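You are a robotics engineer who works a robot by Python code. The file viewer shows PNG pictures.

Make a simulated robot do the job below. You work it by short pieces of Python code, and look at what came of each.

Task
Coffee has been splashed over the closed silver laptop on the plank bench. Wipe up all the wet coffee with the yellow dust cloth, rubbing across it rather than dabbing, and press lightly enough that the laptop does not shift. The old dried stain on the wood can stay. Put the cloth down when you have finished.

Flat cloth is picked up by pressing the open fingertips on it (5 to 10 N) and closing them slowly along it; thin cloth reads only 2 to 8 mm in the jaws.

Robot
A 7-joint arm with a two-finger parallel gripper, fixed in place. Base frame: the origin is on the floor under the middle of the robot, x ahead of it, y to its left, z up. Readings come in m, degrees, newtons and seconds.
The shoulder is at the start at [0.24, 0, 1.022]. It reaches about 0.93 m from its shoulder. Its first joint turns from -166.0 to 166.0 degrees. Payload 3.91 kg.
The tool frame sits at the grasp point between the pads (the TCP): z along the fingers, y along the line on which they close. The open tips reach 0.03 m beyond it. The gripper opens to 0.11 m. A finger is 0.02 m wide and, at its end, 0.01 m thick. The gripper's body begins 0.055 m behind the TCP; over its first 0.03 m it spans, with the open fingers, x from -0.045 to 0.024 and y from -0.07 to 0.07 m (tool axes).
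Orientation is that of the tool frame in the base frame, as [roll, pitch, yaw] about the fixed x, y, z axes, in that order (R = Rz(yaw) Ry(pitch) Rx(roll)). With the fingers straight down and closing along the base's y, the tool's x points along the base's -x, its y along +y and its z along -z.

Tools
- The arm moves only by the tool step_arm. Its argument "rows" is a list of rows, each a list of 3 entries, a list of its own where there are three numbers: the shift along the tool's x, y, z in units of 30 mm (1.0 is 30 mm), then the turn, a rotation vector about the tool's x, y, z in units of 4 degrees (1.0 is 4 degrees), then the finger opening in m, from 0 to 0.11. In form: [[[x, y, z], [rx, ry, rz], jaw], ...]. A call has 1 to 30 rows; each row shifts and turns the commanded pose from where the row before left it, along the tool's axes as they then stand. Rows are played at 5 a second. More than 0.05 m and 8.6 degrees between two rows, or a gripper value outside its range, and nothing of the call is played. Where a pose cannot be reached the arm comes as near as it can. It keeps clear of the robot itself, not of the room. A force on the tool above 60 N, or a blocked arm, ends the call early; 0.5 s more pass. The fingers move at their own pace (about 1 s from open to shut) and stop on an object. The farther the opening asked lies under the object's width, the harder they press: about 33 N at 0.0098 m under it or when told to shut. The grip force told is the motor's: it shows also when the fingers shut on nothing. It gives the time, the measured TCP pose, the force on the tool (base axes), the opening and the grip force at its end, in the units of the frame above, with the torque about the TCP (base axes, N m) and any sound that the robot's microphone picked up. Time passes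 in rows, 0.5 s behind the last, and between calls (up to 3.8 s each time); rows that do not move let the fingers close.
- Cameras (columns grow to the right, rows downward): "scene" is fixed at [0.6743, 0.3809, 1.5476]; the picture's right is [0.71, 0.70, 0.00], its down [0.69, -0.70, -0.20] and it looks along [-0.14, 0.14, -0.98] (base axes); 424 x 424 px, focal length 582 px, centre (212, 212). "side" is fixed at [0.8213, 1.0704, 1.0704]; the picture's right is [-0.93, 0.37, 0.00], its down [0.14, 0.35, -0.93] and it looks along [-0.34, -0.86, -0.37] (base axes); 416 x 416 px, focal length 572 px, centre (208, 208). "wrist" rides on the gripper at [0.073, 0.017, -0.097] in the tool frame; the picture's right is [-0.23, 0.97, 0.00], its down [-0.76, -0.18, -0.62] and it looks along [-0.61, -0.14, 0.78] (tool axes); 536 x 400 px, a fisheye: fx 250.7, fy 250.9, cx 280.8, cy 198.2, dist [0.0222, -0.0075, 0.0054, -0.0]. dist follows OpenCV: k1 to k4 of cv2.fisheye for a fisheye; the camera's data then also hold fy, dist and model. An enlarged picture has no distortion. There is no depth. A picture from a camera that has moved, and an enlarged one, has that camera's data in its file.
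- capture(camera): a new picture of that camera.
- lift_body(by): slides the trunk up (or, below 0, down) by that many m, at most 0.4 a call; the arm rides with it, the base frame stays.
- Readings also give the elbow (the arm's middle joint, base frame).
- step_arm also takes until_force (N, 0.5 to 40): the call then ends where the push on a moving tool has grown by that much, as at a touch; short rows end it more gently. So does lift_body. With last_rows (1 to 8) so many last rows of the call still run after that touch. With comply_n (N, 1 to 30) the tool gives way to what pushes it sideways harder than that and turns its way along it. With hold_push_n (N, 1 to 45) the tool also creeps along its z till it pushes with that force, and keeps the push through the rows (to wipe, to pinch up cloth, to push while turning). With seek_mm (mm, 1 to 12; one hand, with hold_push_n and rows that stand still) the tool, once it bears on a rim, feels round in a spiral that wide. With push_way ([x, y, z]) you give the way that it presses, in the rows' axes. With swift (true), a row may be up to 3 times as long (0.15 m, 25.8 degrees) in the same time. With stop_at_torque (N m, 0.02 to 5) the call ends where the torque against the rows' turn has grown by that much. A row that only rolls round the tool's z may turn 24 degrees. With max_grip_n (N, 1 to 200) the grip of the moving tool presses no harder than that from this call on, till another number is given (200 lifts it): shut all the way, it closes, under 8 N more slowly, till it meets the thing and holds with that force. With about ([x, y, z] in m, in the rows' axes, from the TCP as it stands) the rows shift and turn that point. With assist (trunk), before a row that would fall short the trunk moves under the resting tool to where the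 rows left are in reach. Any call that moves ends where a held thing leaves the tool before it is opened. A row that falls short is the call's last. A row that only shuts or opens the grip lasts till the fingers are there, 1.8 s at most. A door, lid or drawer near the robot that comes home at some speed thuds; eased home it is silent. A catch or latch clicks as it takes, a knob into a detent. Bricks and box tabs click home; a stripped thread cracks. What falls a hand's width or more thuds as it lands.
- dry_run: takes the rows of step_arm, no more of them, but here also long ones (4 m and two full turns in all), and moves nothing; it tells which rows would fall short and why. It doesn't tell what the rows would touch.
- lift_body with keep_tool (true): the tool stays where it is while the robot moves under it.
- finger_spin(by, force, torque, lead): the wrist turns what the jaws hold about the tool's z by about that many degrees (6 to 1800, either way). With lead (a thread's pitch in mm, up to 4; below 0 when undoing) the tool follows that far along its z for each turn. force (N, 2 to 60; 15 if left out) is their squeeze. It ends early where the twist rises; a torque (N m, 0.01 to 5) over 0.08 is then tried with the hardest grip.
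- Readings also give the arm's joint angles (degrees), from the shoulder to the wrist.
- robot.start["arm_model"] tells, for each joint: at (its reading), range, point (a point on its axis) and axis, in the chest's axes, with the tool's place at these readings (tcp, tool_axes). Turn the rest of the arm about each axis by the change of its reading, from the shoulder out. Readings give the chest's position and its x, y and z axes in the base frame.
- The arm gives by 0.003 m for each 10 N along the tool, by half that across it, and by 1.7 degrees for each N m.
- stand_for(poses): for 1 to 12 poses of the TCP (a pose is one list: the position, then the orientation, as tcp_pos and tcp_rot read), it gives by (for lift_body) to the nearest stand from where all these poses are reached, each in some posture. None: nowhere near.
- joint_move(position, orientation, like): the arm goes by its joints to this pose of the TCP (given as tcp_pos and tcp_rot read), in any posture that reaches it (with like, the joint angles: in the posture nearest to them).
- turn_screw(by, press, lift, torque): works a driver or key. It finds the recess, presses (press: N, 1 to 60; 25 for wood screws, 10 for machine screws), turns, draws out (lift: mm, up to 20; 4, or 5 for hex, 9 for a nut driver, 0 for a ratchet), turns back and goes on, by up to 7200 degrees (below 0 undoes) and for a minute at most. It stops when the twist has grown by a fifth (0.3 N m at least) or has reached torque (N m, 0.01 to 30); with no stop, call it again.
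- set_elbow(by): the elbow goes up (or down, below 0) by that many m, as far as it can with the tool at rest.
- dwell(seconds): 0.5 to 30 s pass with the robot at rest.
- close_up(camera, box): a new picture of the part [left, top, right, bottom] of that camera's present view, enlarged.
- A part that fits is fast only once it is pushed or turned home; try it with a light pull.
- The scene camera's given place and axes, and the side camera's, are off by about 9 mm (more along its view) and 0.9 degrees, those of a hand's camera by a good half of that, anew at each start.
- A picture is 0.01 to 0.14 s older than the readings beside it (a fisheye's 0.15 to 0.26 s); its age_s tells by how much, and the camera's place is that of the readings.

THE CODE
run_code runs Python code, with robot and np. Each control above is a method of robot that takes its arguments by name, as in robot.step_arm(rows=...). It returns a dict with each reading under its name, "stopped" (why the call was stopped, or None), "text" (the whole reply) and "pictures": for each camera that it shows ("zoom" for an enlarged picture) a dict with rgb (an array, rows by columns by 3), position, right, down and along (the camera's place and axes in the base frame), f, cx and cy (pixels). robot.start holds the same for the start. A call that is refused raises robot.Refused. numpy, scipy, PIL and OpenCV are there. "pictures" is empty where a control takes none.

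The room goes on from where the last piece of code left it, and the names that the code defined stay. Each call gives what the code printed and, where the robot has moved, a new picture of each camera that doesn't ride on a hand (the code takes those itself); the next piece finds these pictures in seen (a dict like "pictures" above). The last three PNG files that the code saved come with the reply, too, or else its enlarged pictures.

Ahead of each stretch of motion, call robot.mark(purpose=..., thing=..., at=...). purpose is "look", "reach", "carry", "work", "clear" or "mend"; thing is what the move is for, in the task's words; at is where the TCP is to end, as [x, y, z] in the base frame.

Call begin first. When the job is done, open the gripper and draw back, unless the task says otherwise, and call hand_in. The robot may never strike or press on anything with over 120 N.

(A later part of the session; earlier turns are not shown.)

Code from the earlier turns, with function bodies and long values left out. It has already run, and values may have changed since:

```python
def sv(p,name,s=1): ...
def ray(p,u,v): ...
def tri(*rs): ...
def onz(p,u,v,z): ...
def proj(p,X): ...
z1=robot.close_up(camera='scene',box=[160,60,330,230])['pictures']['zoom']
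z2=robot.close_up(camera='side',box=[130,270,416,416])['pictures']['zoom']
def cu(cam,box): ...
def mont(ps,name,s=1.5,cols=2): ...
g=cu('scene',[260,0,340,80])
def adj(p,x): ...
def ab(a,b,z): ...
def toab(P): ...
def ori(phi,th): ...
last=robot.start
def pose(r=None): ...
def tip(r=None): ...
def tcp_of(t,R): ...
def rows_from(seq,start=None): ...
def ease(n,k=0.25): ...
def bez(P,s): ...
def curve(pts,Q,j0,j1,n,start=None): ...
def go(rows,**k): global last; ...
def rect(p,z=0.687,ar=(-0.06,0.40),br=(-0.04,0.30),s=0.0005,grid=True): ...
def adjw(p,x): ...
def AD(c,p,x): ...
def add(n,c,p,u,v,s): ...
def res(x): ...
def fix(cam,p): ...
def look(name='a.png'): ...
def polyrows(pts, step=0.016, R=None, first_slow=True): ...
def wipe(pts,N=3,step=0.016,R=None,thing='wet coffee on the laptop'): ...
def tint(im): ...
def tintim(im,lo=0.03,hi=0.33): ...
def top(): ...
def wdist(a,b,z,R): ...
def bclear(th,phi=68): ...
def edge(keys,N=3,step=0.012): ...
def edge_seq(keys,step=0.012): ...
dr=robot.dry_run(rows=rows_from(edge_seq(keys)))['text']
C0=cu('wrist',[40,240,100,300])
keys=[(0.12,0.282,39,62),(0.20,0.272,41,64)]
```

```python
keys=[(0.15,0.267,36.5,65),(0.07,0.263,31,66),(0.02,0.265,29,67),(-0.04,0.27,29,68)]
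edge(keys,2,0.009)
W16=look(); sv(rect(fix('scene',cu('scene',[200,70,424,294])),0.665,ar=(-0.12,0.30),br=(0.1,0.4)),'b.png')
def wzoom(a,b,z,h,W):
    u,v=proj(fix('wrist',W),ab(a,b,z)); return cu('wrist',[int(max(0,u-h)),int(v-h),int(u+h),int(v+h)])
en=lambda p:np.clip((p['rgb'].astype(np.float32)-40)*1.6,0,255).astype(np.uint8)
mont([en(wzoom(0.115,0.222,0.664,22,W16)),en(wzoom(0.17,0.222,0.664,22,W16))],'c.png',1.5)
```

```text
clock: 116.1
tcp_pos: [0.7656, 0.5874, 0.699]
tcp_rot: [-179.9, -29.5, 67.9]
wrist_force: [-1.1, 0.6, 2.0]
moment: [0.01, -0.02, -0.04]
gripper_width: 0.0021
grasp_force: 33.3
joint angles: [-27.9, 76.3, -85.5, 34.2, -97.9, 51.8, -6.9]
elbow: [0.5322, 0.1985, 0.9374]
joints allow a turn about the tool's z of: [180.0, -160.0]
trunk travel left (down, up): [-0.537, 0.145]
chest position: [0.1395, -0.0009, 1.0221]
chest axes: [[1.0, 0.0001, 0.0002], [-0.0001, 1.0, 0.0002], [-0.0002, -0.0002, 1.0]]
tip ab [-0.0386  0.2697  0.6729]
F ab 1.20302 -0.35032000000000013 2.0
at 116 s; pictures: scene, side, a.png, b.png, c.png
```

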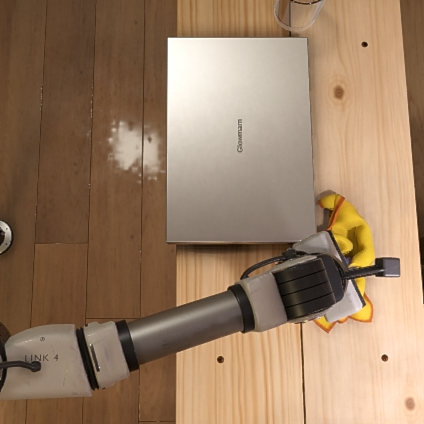

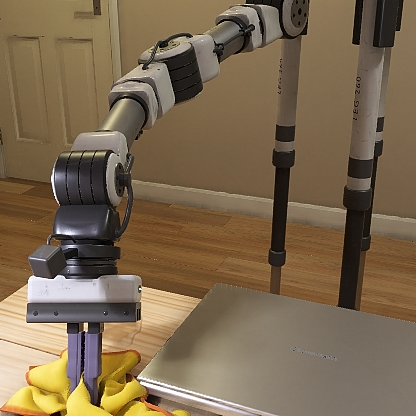

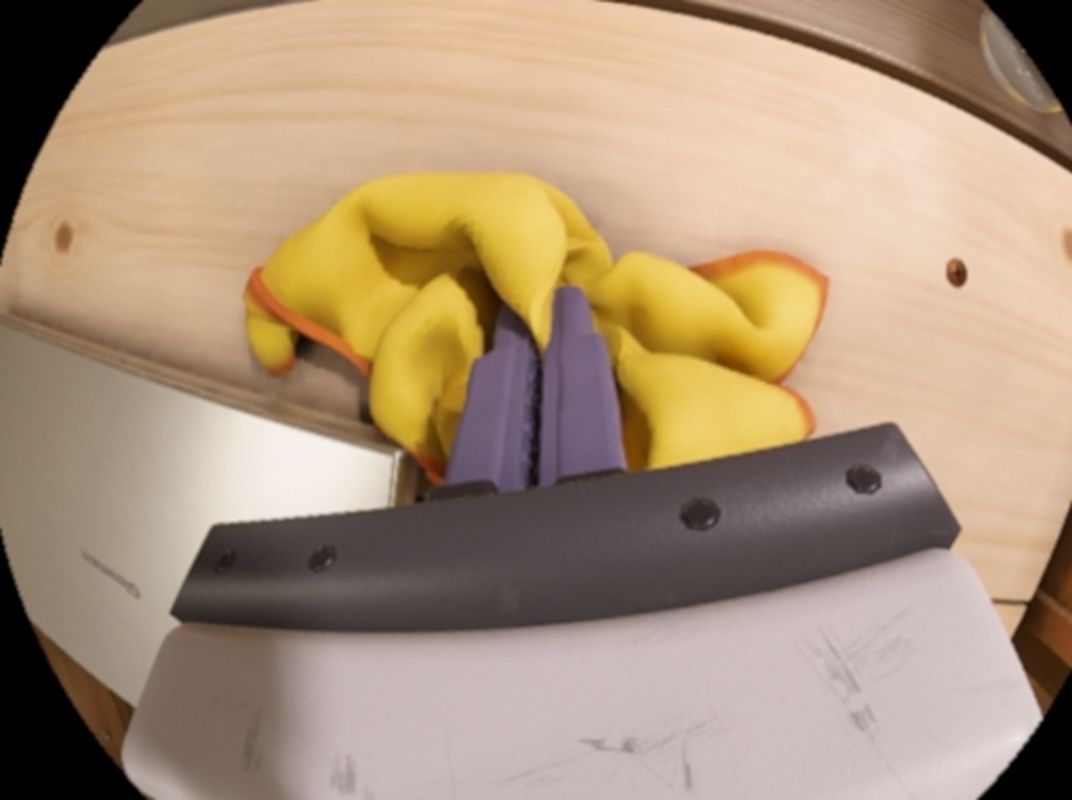

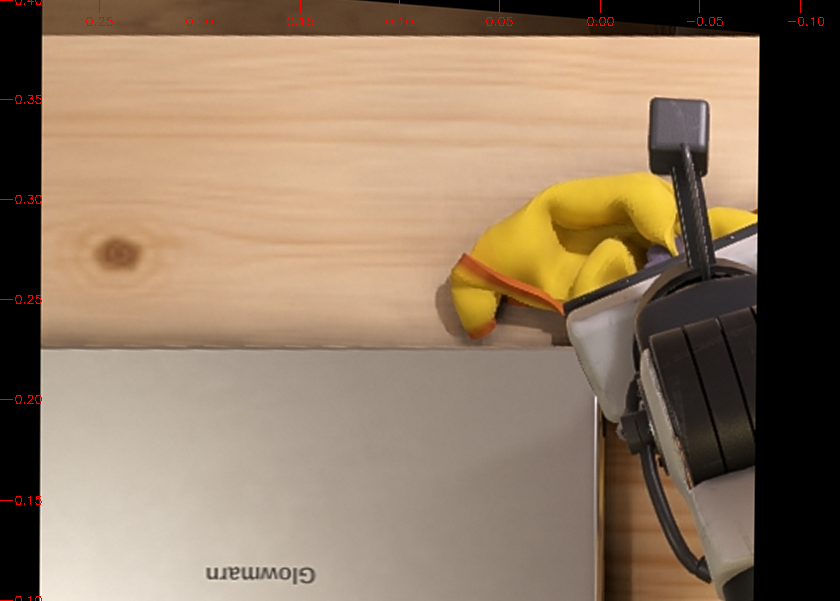

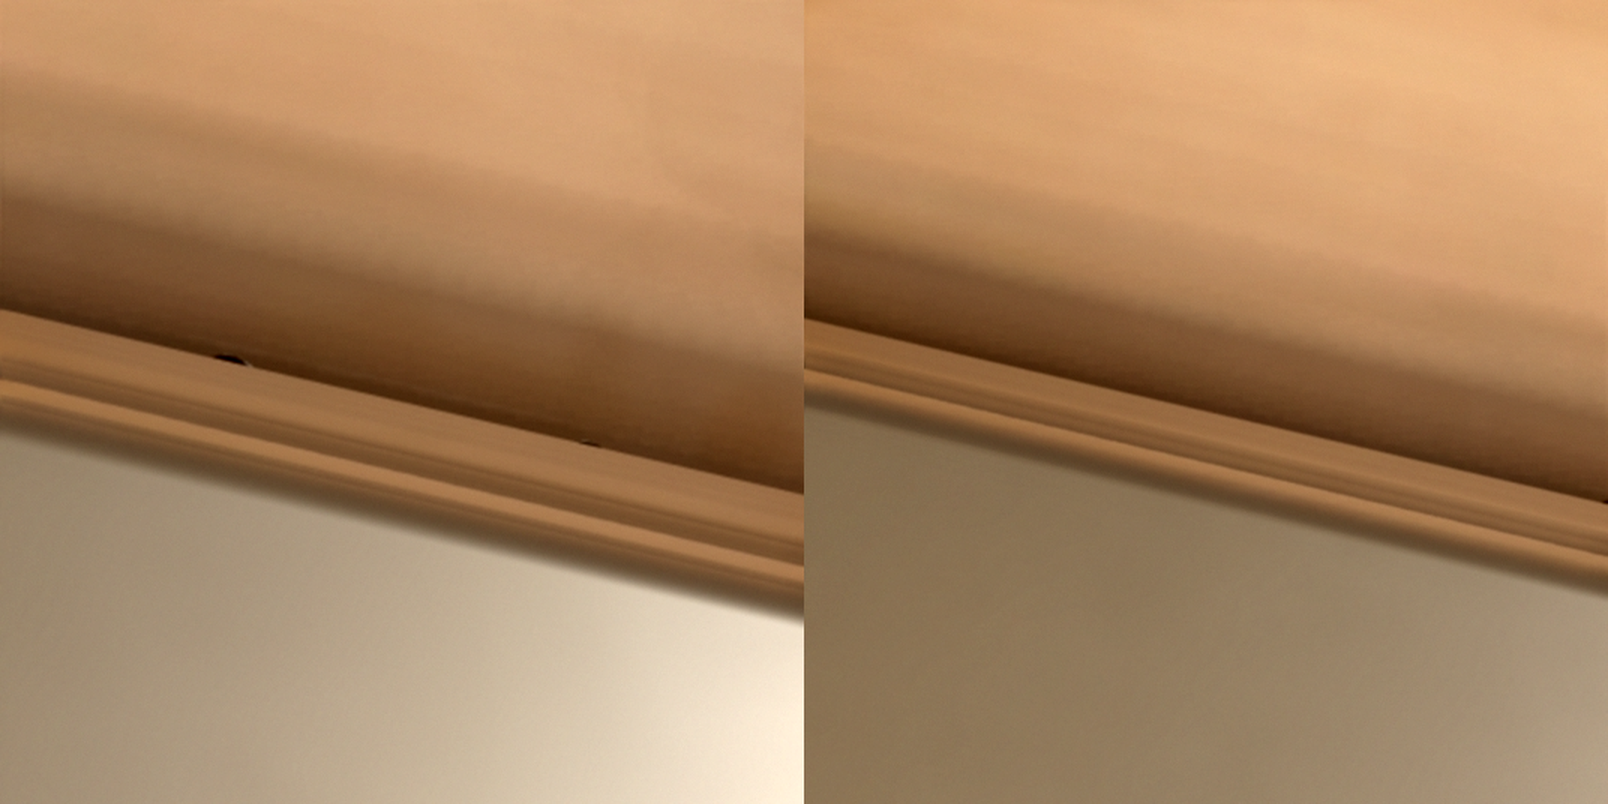

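```python
Rp=ori(70,21)
end=tcp_of(ab(-0.15,0.19,0.679),Rp)
robot.mark(purpose='carry',thing='yellow dust cloth',at=end.tolist())
seq=curve([tcp_of(ab(-0.06,0.268,0.73),Rp),tcp_of(ab(-0.15,0.20,0.735),Rp),end],Rp,0,0,11)
go(rows_from(seq))
W17=look()
```

```text
clock: 118.9
tcp_pos: [0.7897, 0.4556, 0.7074]
tcp_rot: [179.7, -20.9, 69.9]
wrist_force: [-0.4, 0.4, 0.5]
moment: [0.05, 0.01, 0.02]
gripper_width: 0.0021
grasp_force: 33.0
joint angles: [-6.6, 77.9, -90.4, 58.4, -98.7, 62.5, -4.6]
elbow: [0.5866, 0.0753, 0.9452]
joints allow a turn about the tool's z of: [180.0, -160.0]
trunk travel left (down, up): [-0.537, 0.145]
chest position: [0.1396, -0.0008, 1.022]
chest axes: [[1.0, 0.0, 0.0], [0.0, 1.0, -0.0001], [0.0, 0.0001, 1.0]]
tip ab [-0.1501  0.1895  0.6794]
at 119 s; pictures: scene, side, a.png
```

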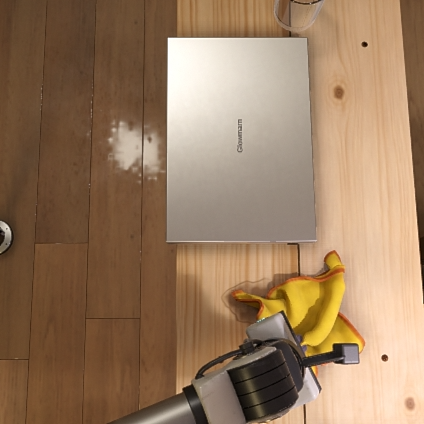

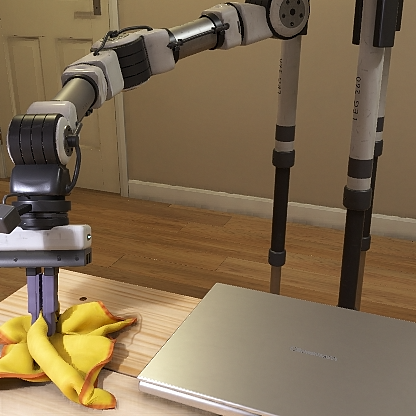

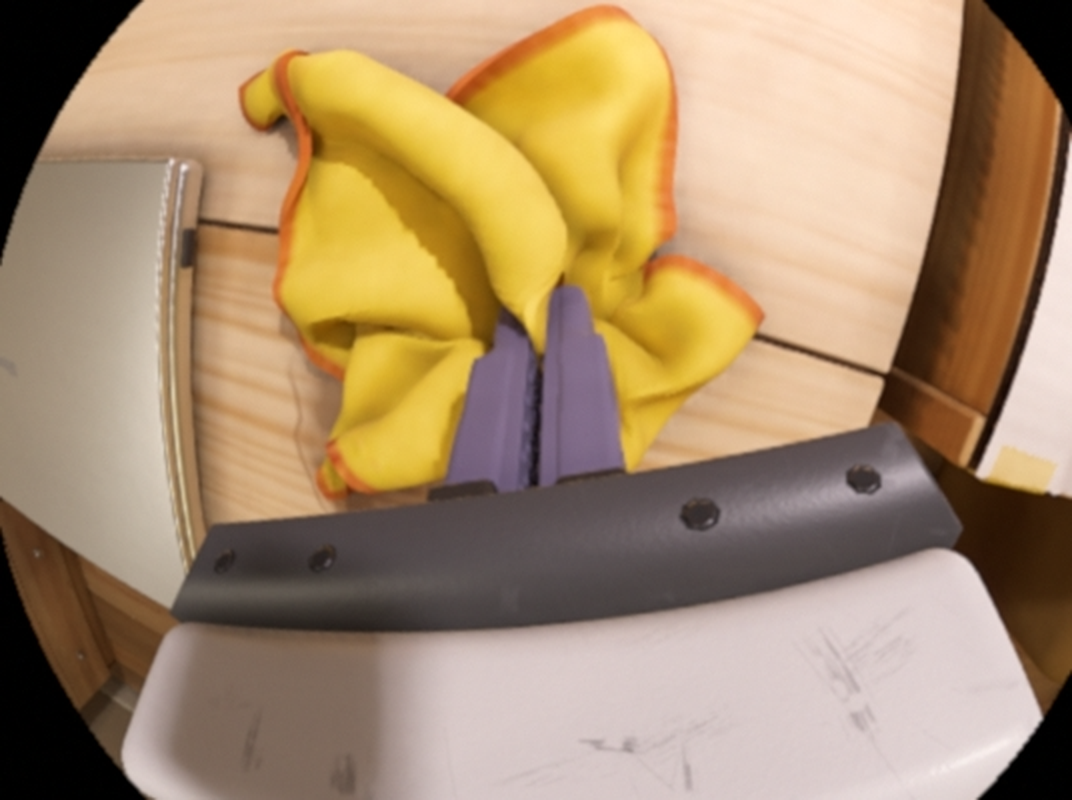

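```python
p,R=pose()
end=p+np.array([-0.03,-0.08,0.17])
robot.mark(purpose='clear',thing='yellow dust cloth',at=end.tolist())
seq=[(p,R,0.05)]+curve([p+R.apply([0,0,-0.1]),end],R,0.05,0.08,10)
go(rows_from(seq))
W18=look(); Rf=top(); mont([Rf,tintim(Rf)],'b.png',0.8)
zn=cu('scene',[160,60,330,230])
for r_ in (20,60,400,420):
    f=lambda p:[int(np.argmax(np.abs(np.diff(p['rgb'][r_-3:r_+3,lo:hi,2].astype(float).mean(0)))))+lo for lo,hi in((5,30),(360,400))]
    print(r_,f(z1),f(zn))
mont([g,cu('scene',[260,0,340,80]),z2,cu('side',[130,270,416,416])],'c.png',1.2)
```

```text
clock: 122.3
tcp_pos: [0.7602, 0.3757, 0.878]
tcp_rot: [-180.0, -20.8, 69.9]
wrist_force: [0.1, 0.6, 0.8]
moment: [-0.01, 0.03, 0.02]
gripper_width: 0.0786
grasp_force: 0.1
joint angles: [9.5, 90.6, -83.7, 82.9, -91.5, 75.6, 3.6]
elbow: [0.6032, -0.0233, 1.0292]
joints allow a turn about the tool's z of: [170.0, -170.0]
trunk travel left (down, up): [-0.537, 0.145]
chest position: [0.1396, -0.0008, 1.022]
chest axes: [[1.0, 0.0, 0.0], [0.0, 1.0, 0.0], [0.0, 0.0, 1.0]]
tip ab [-0.1854  0.1119  0.85  ]
20 [18, 369] [18, 369]
60 [18, 370] [18, 370]
400 [16, 389] [16, 389]
420 [16, 390] [16, 390]
at 122 s; pictures: scene, side, a.png, b.png, c.png
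```

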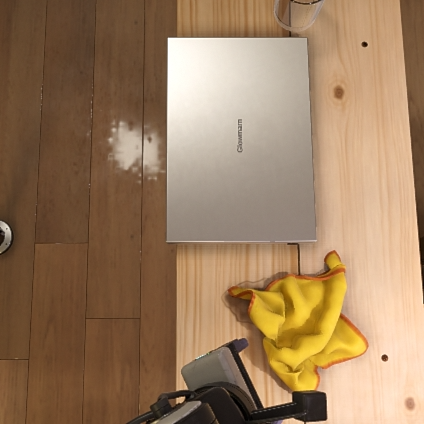

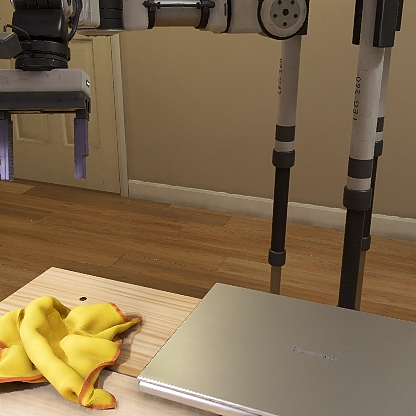

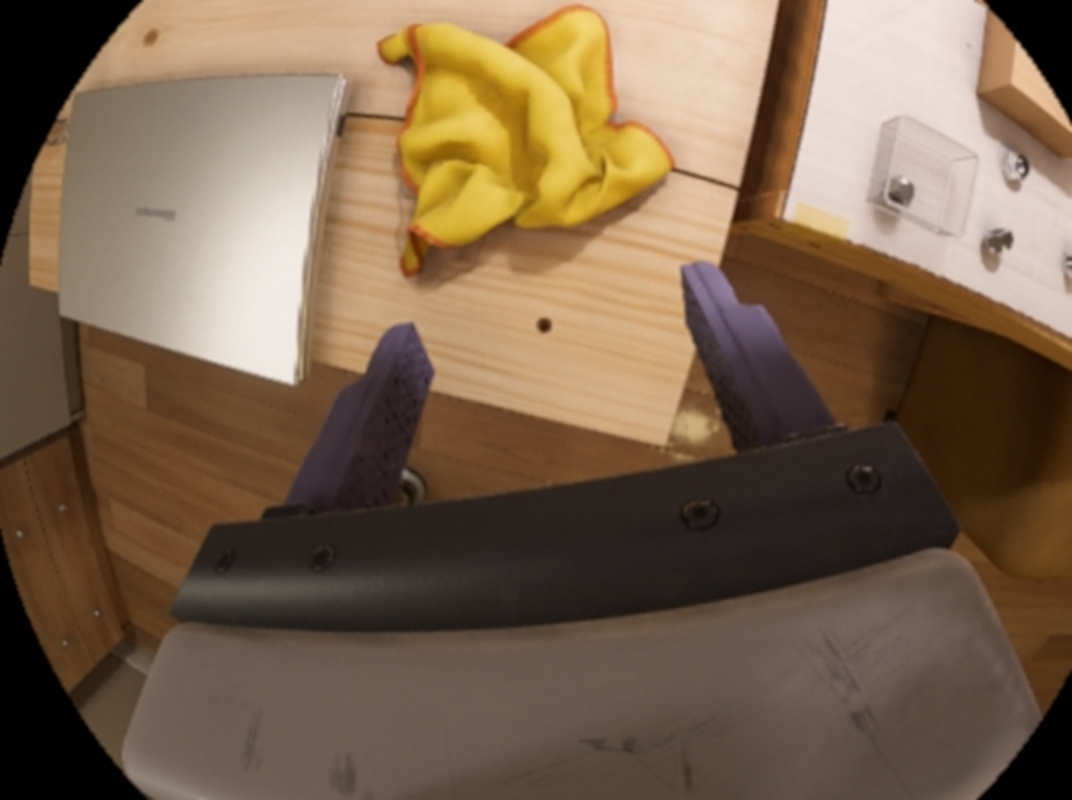

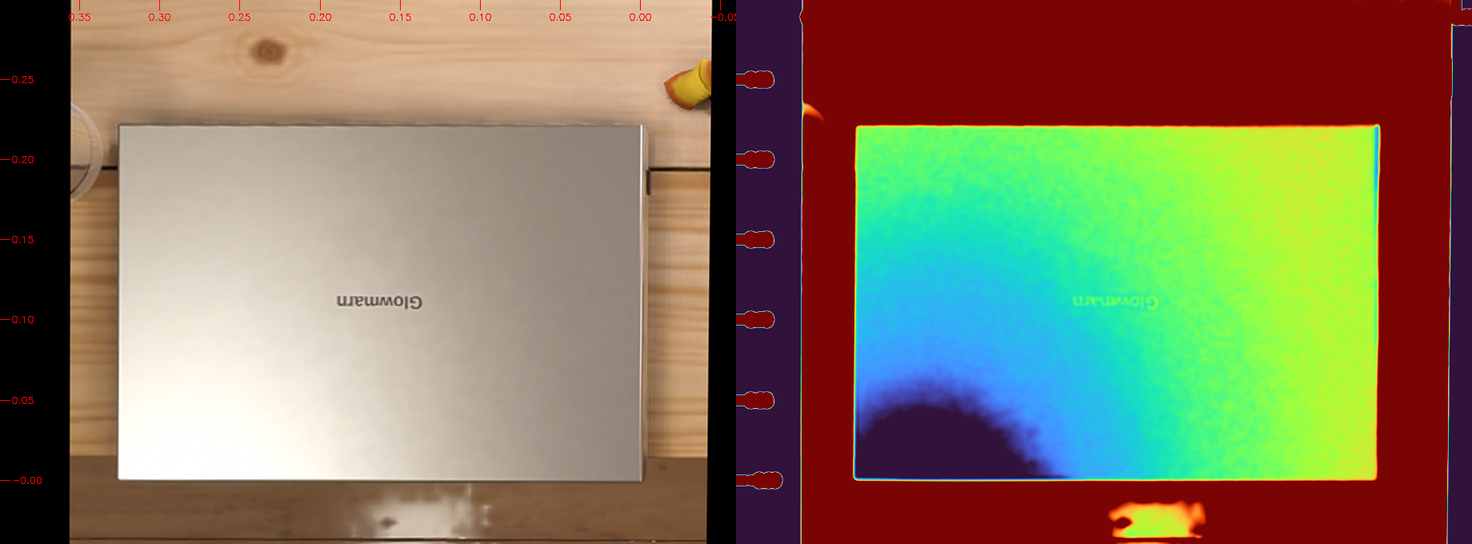

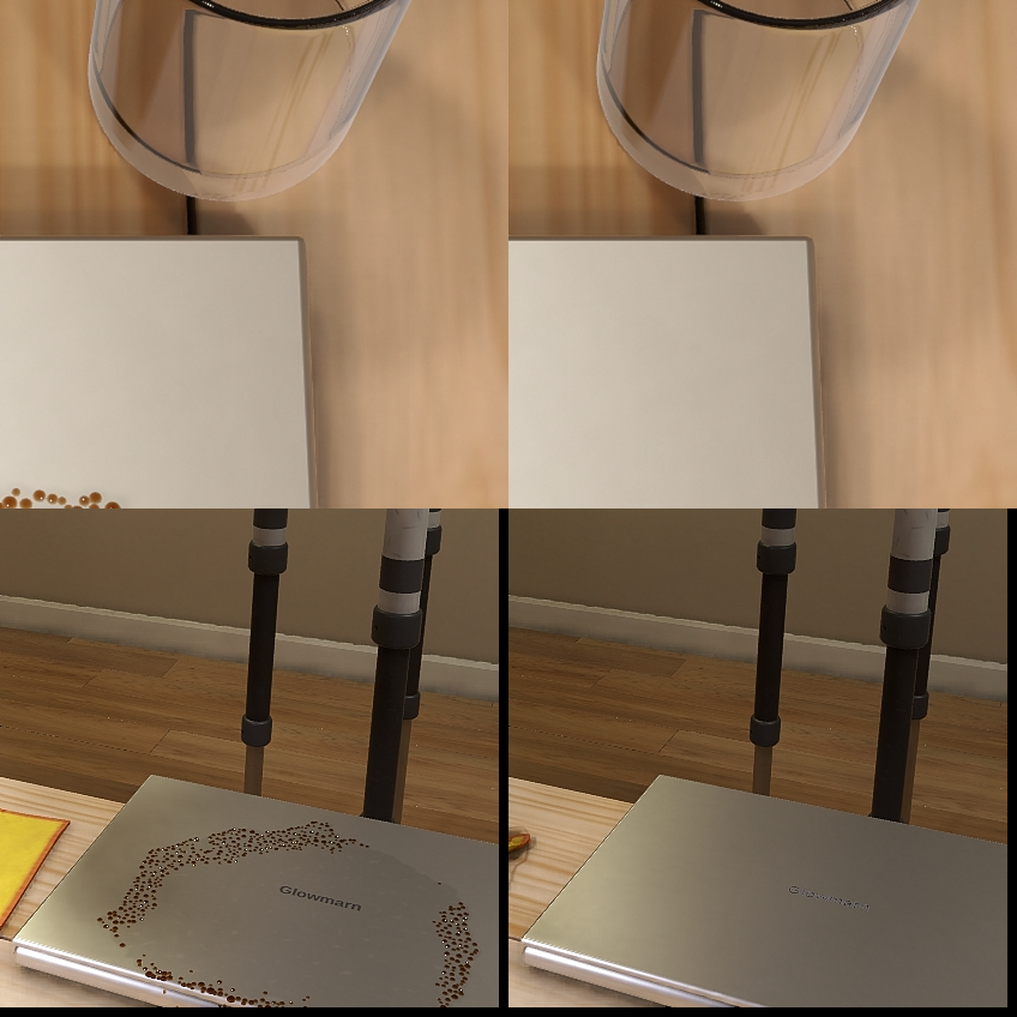

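Request:
hand_in()

```text
Handed in.
```

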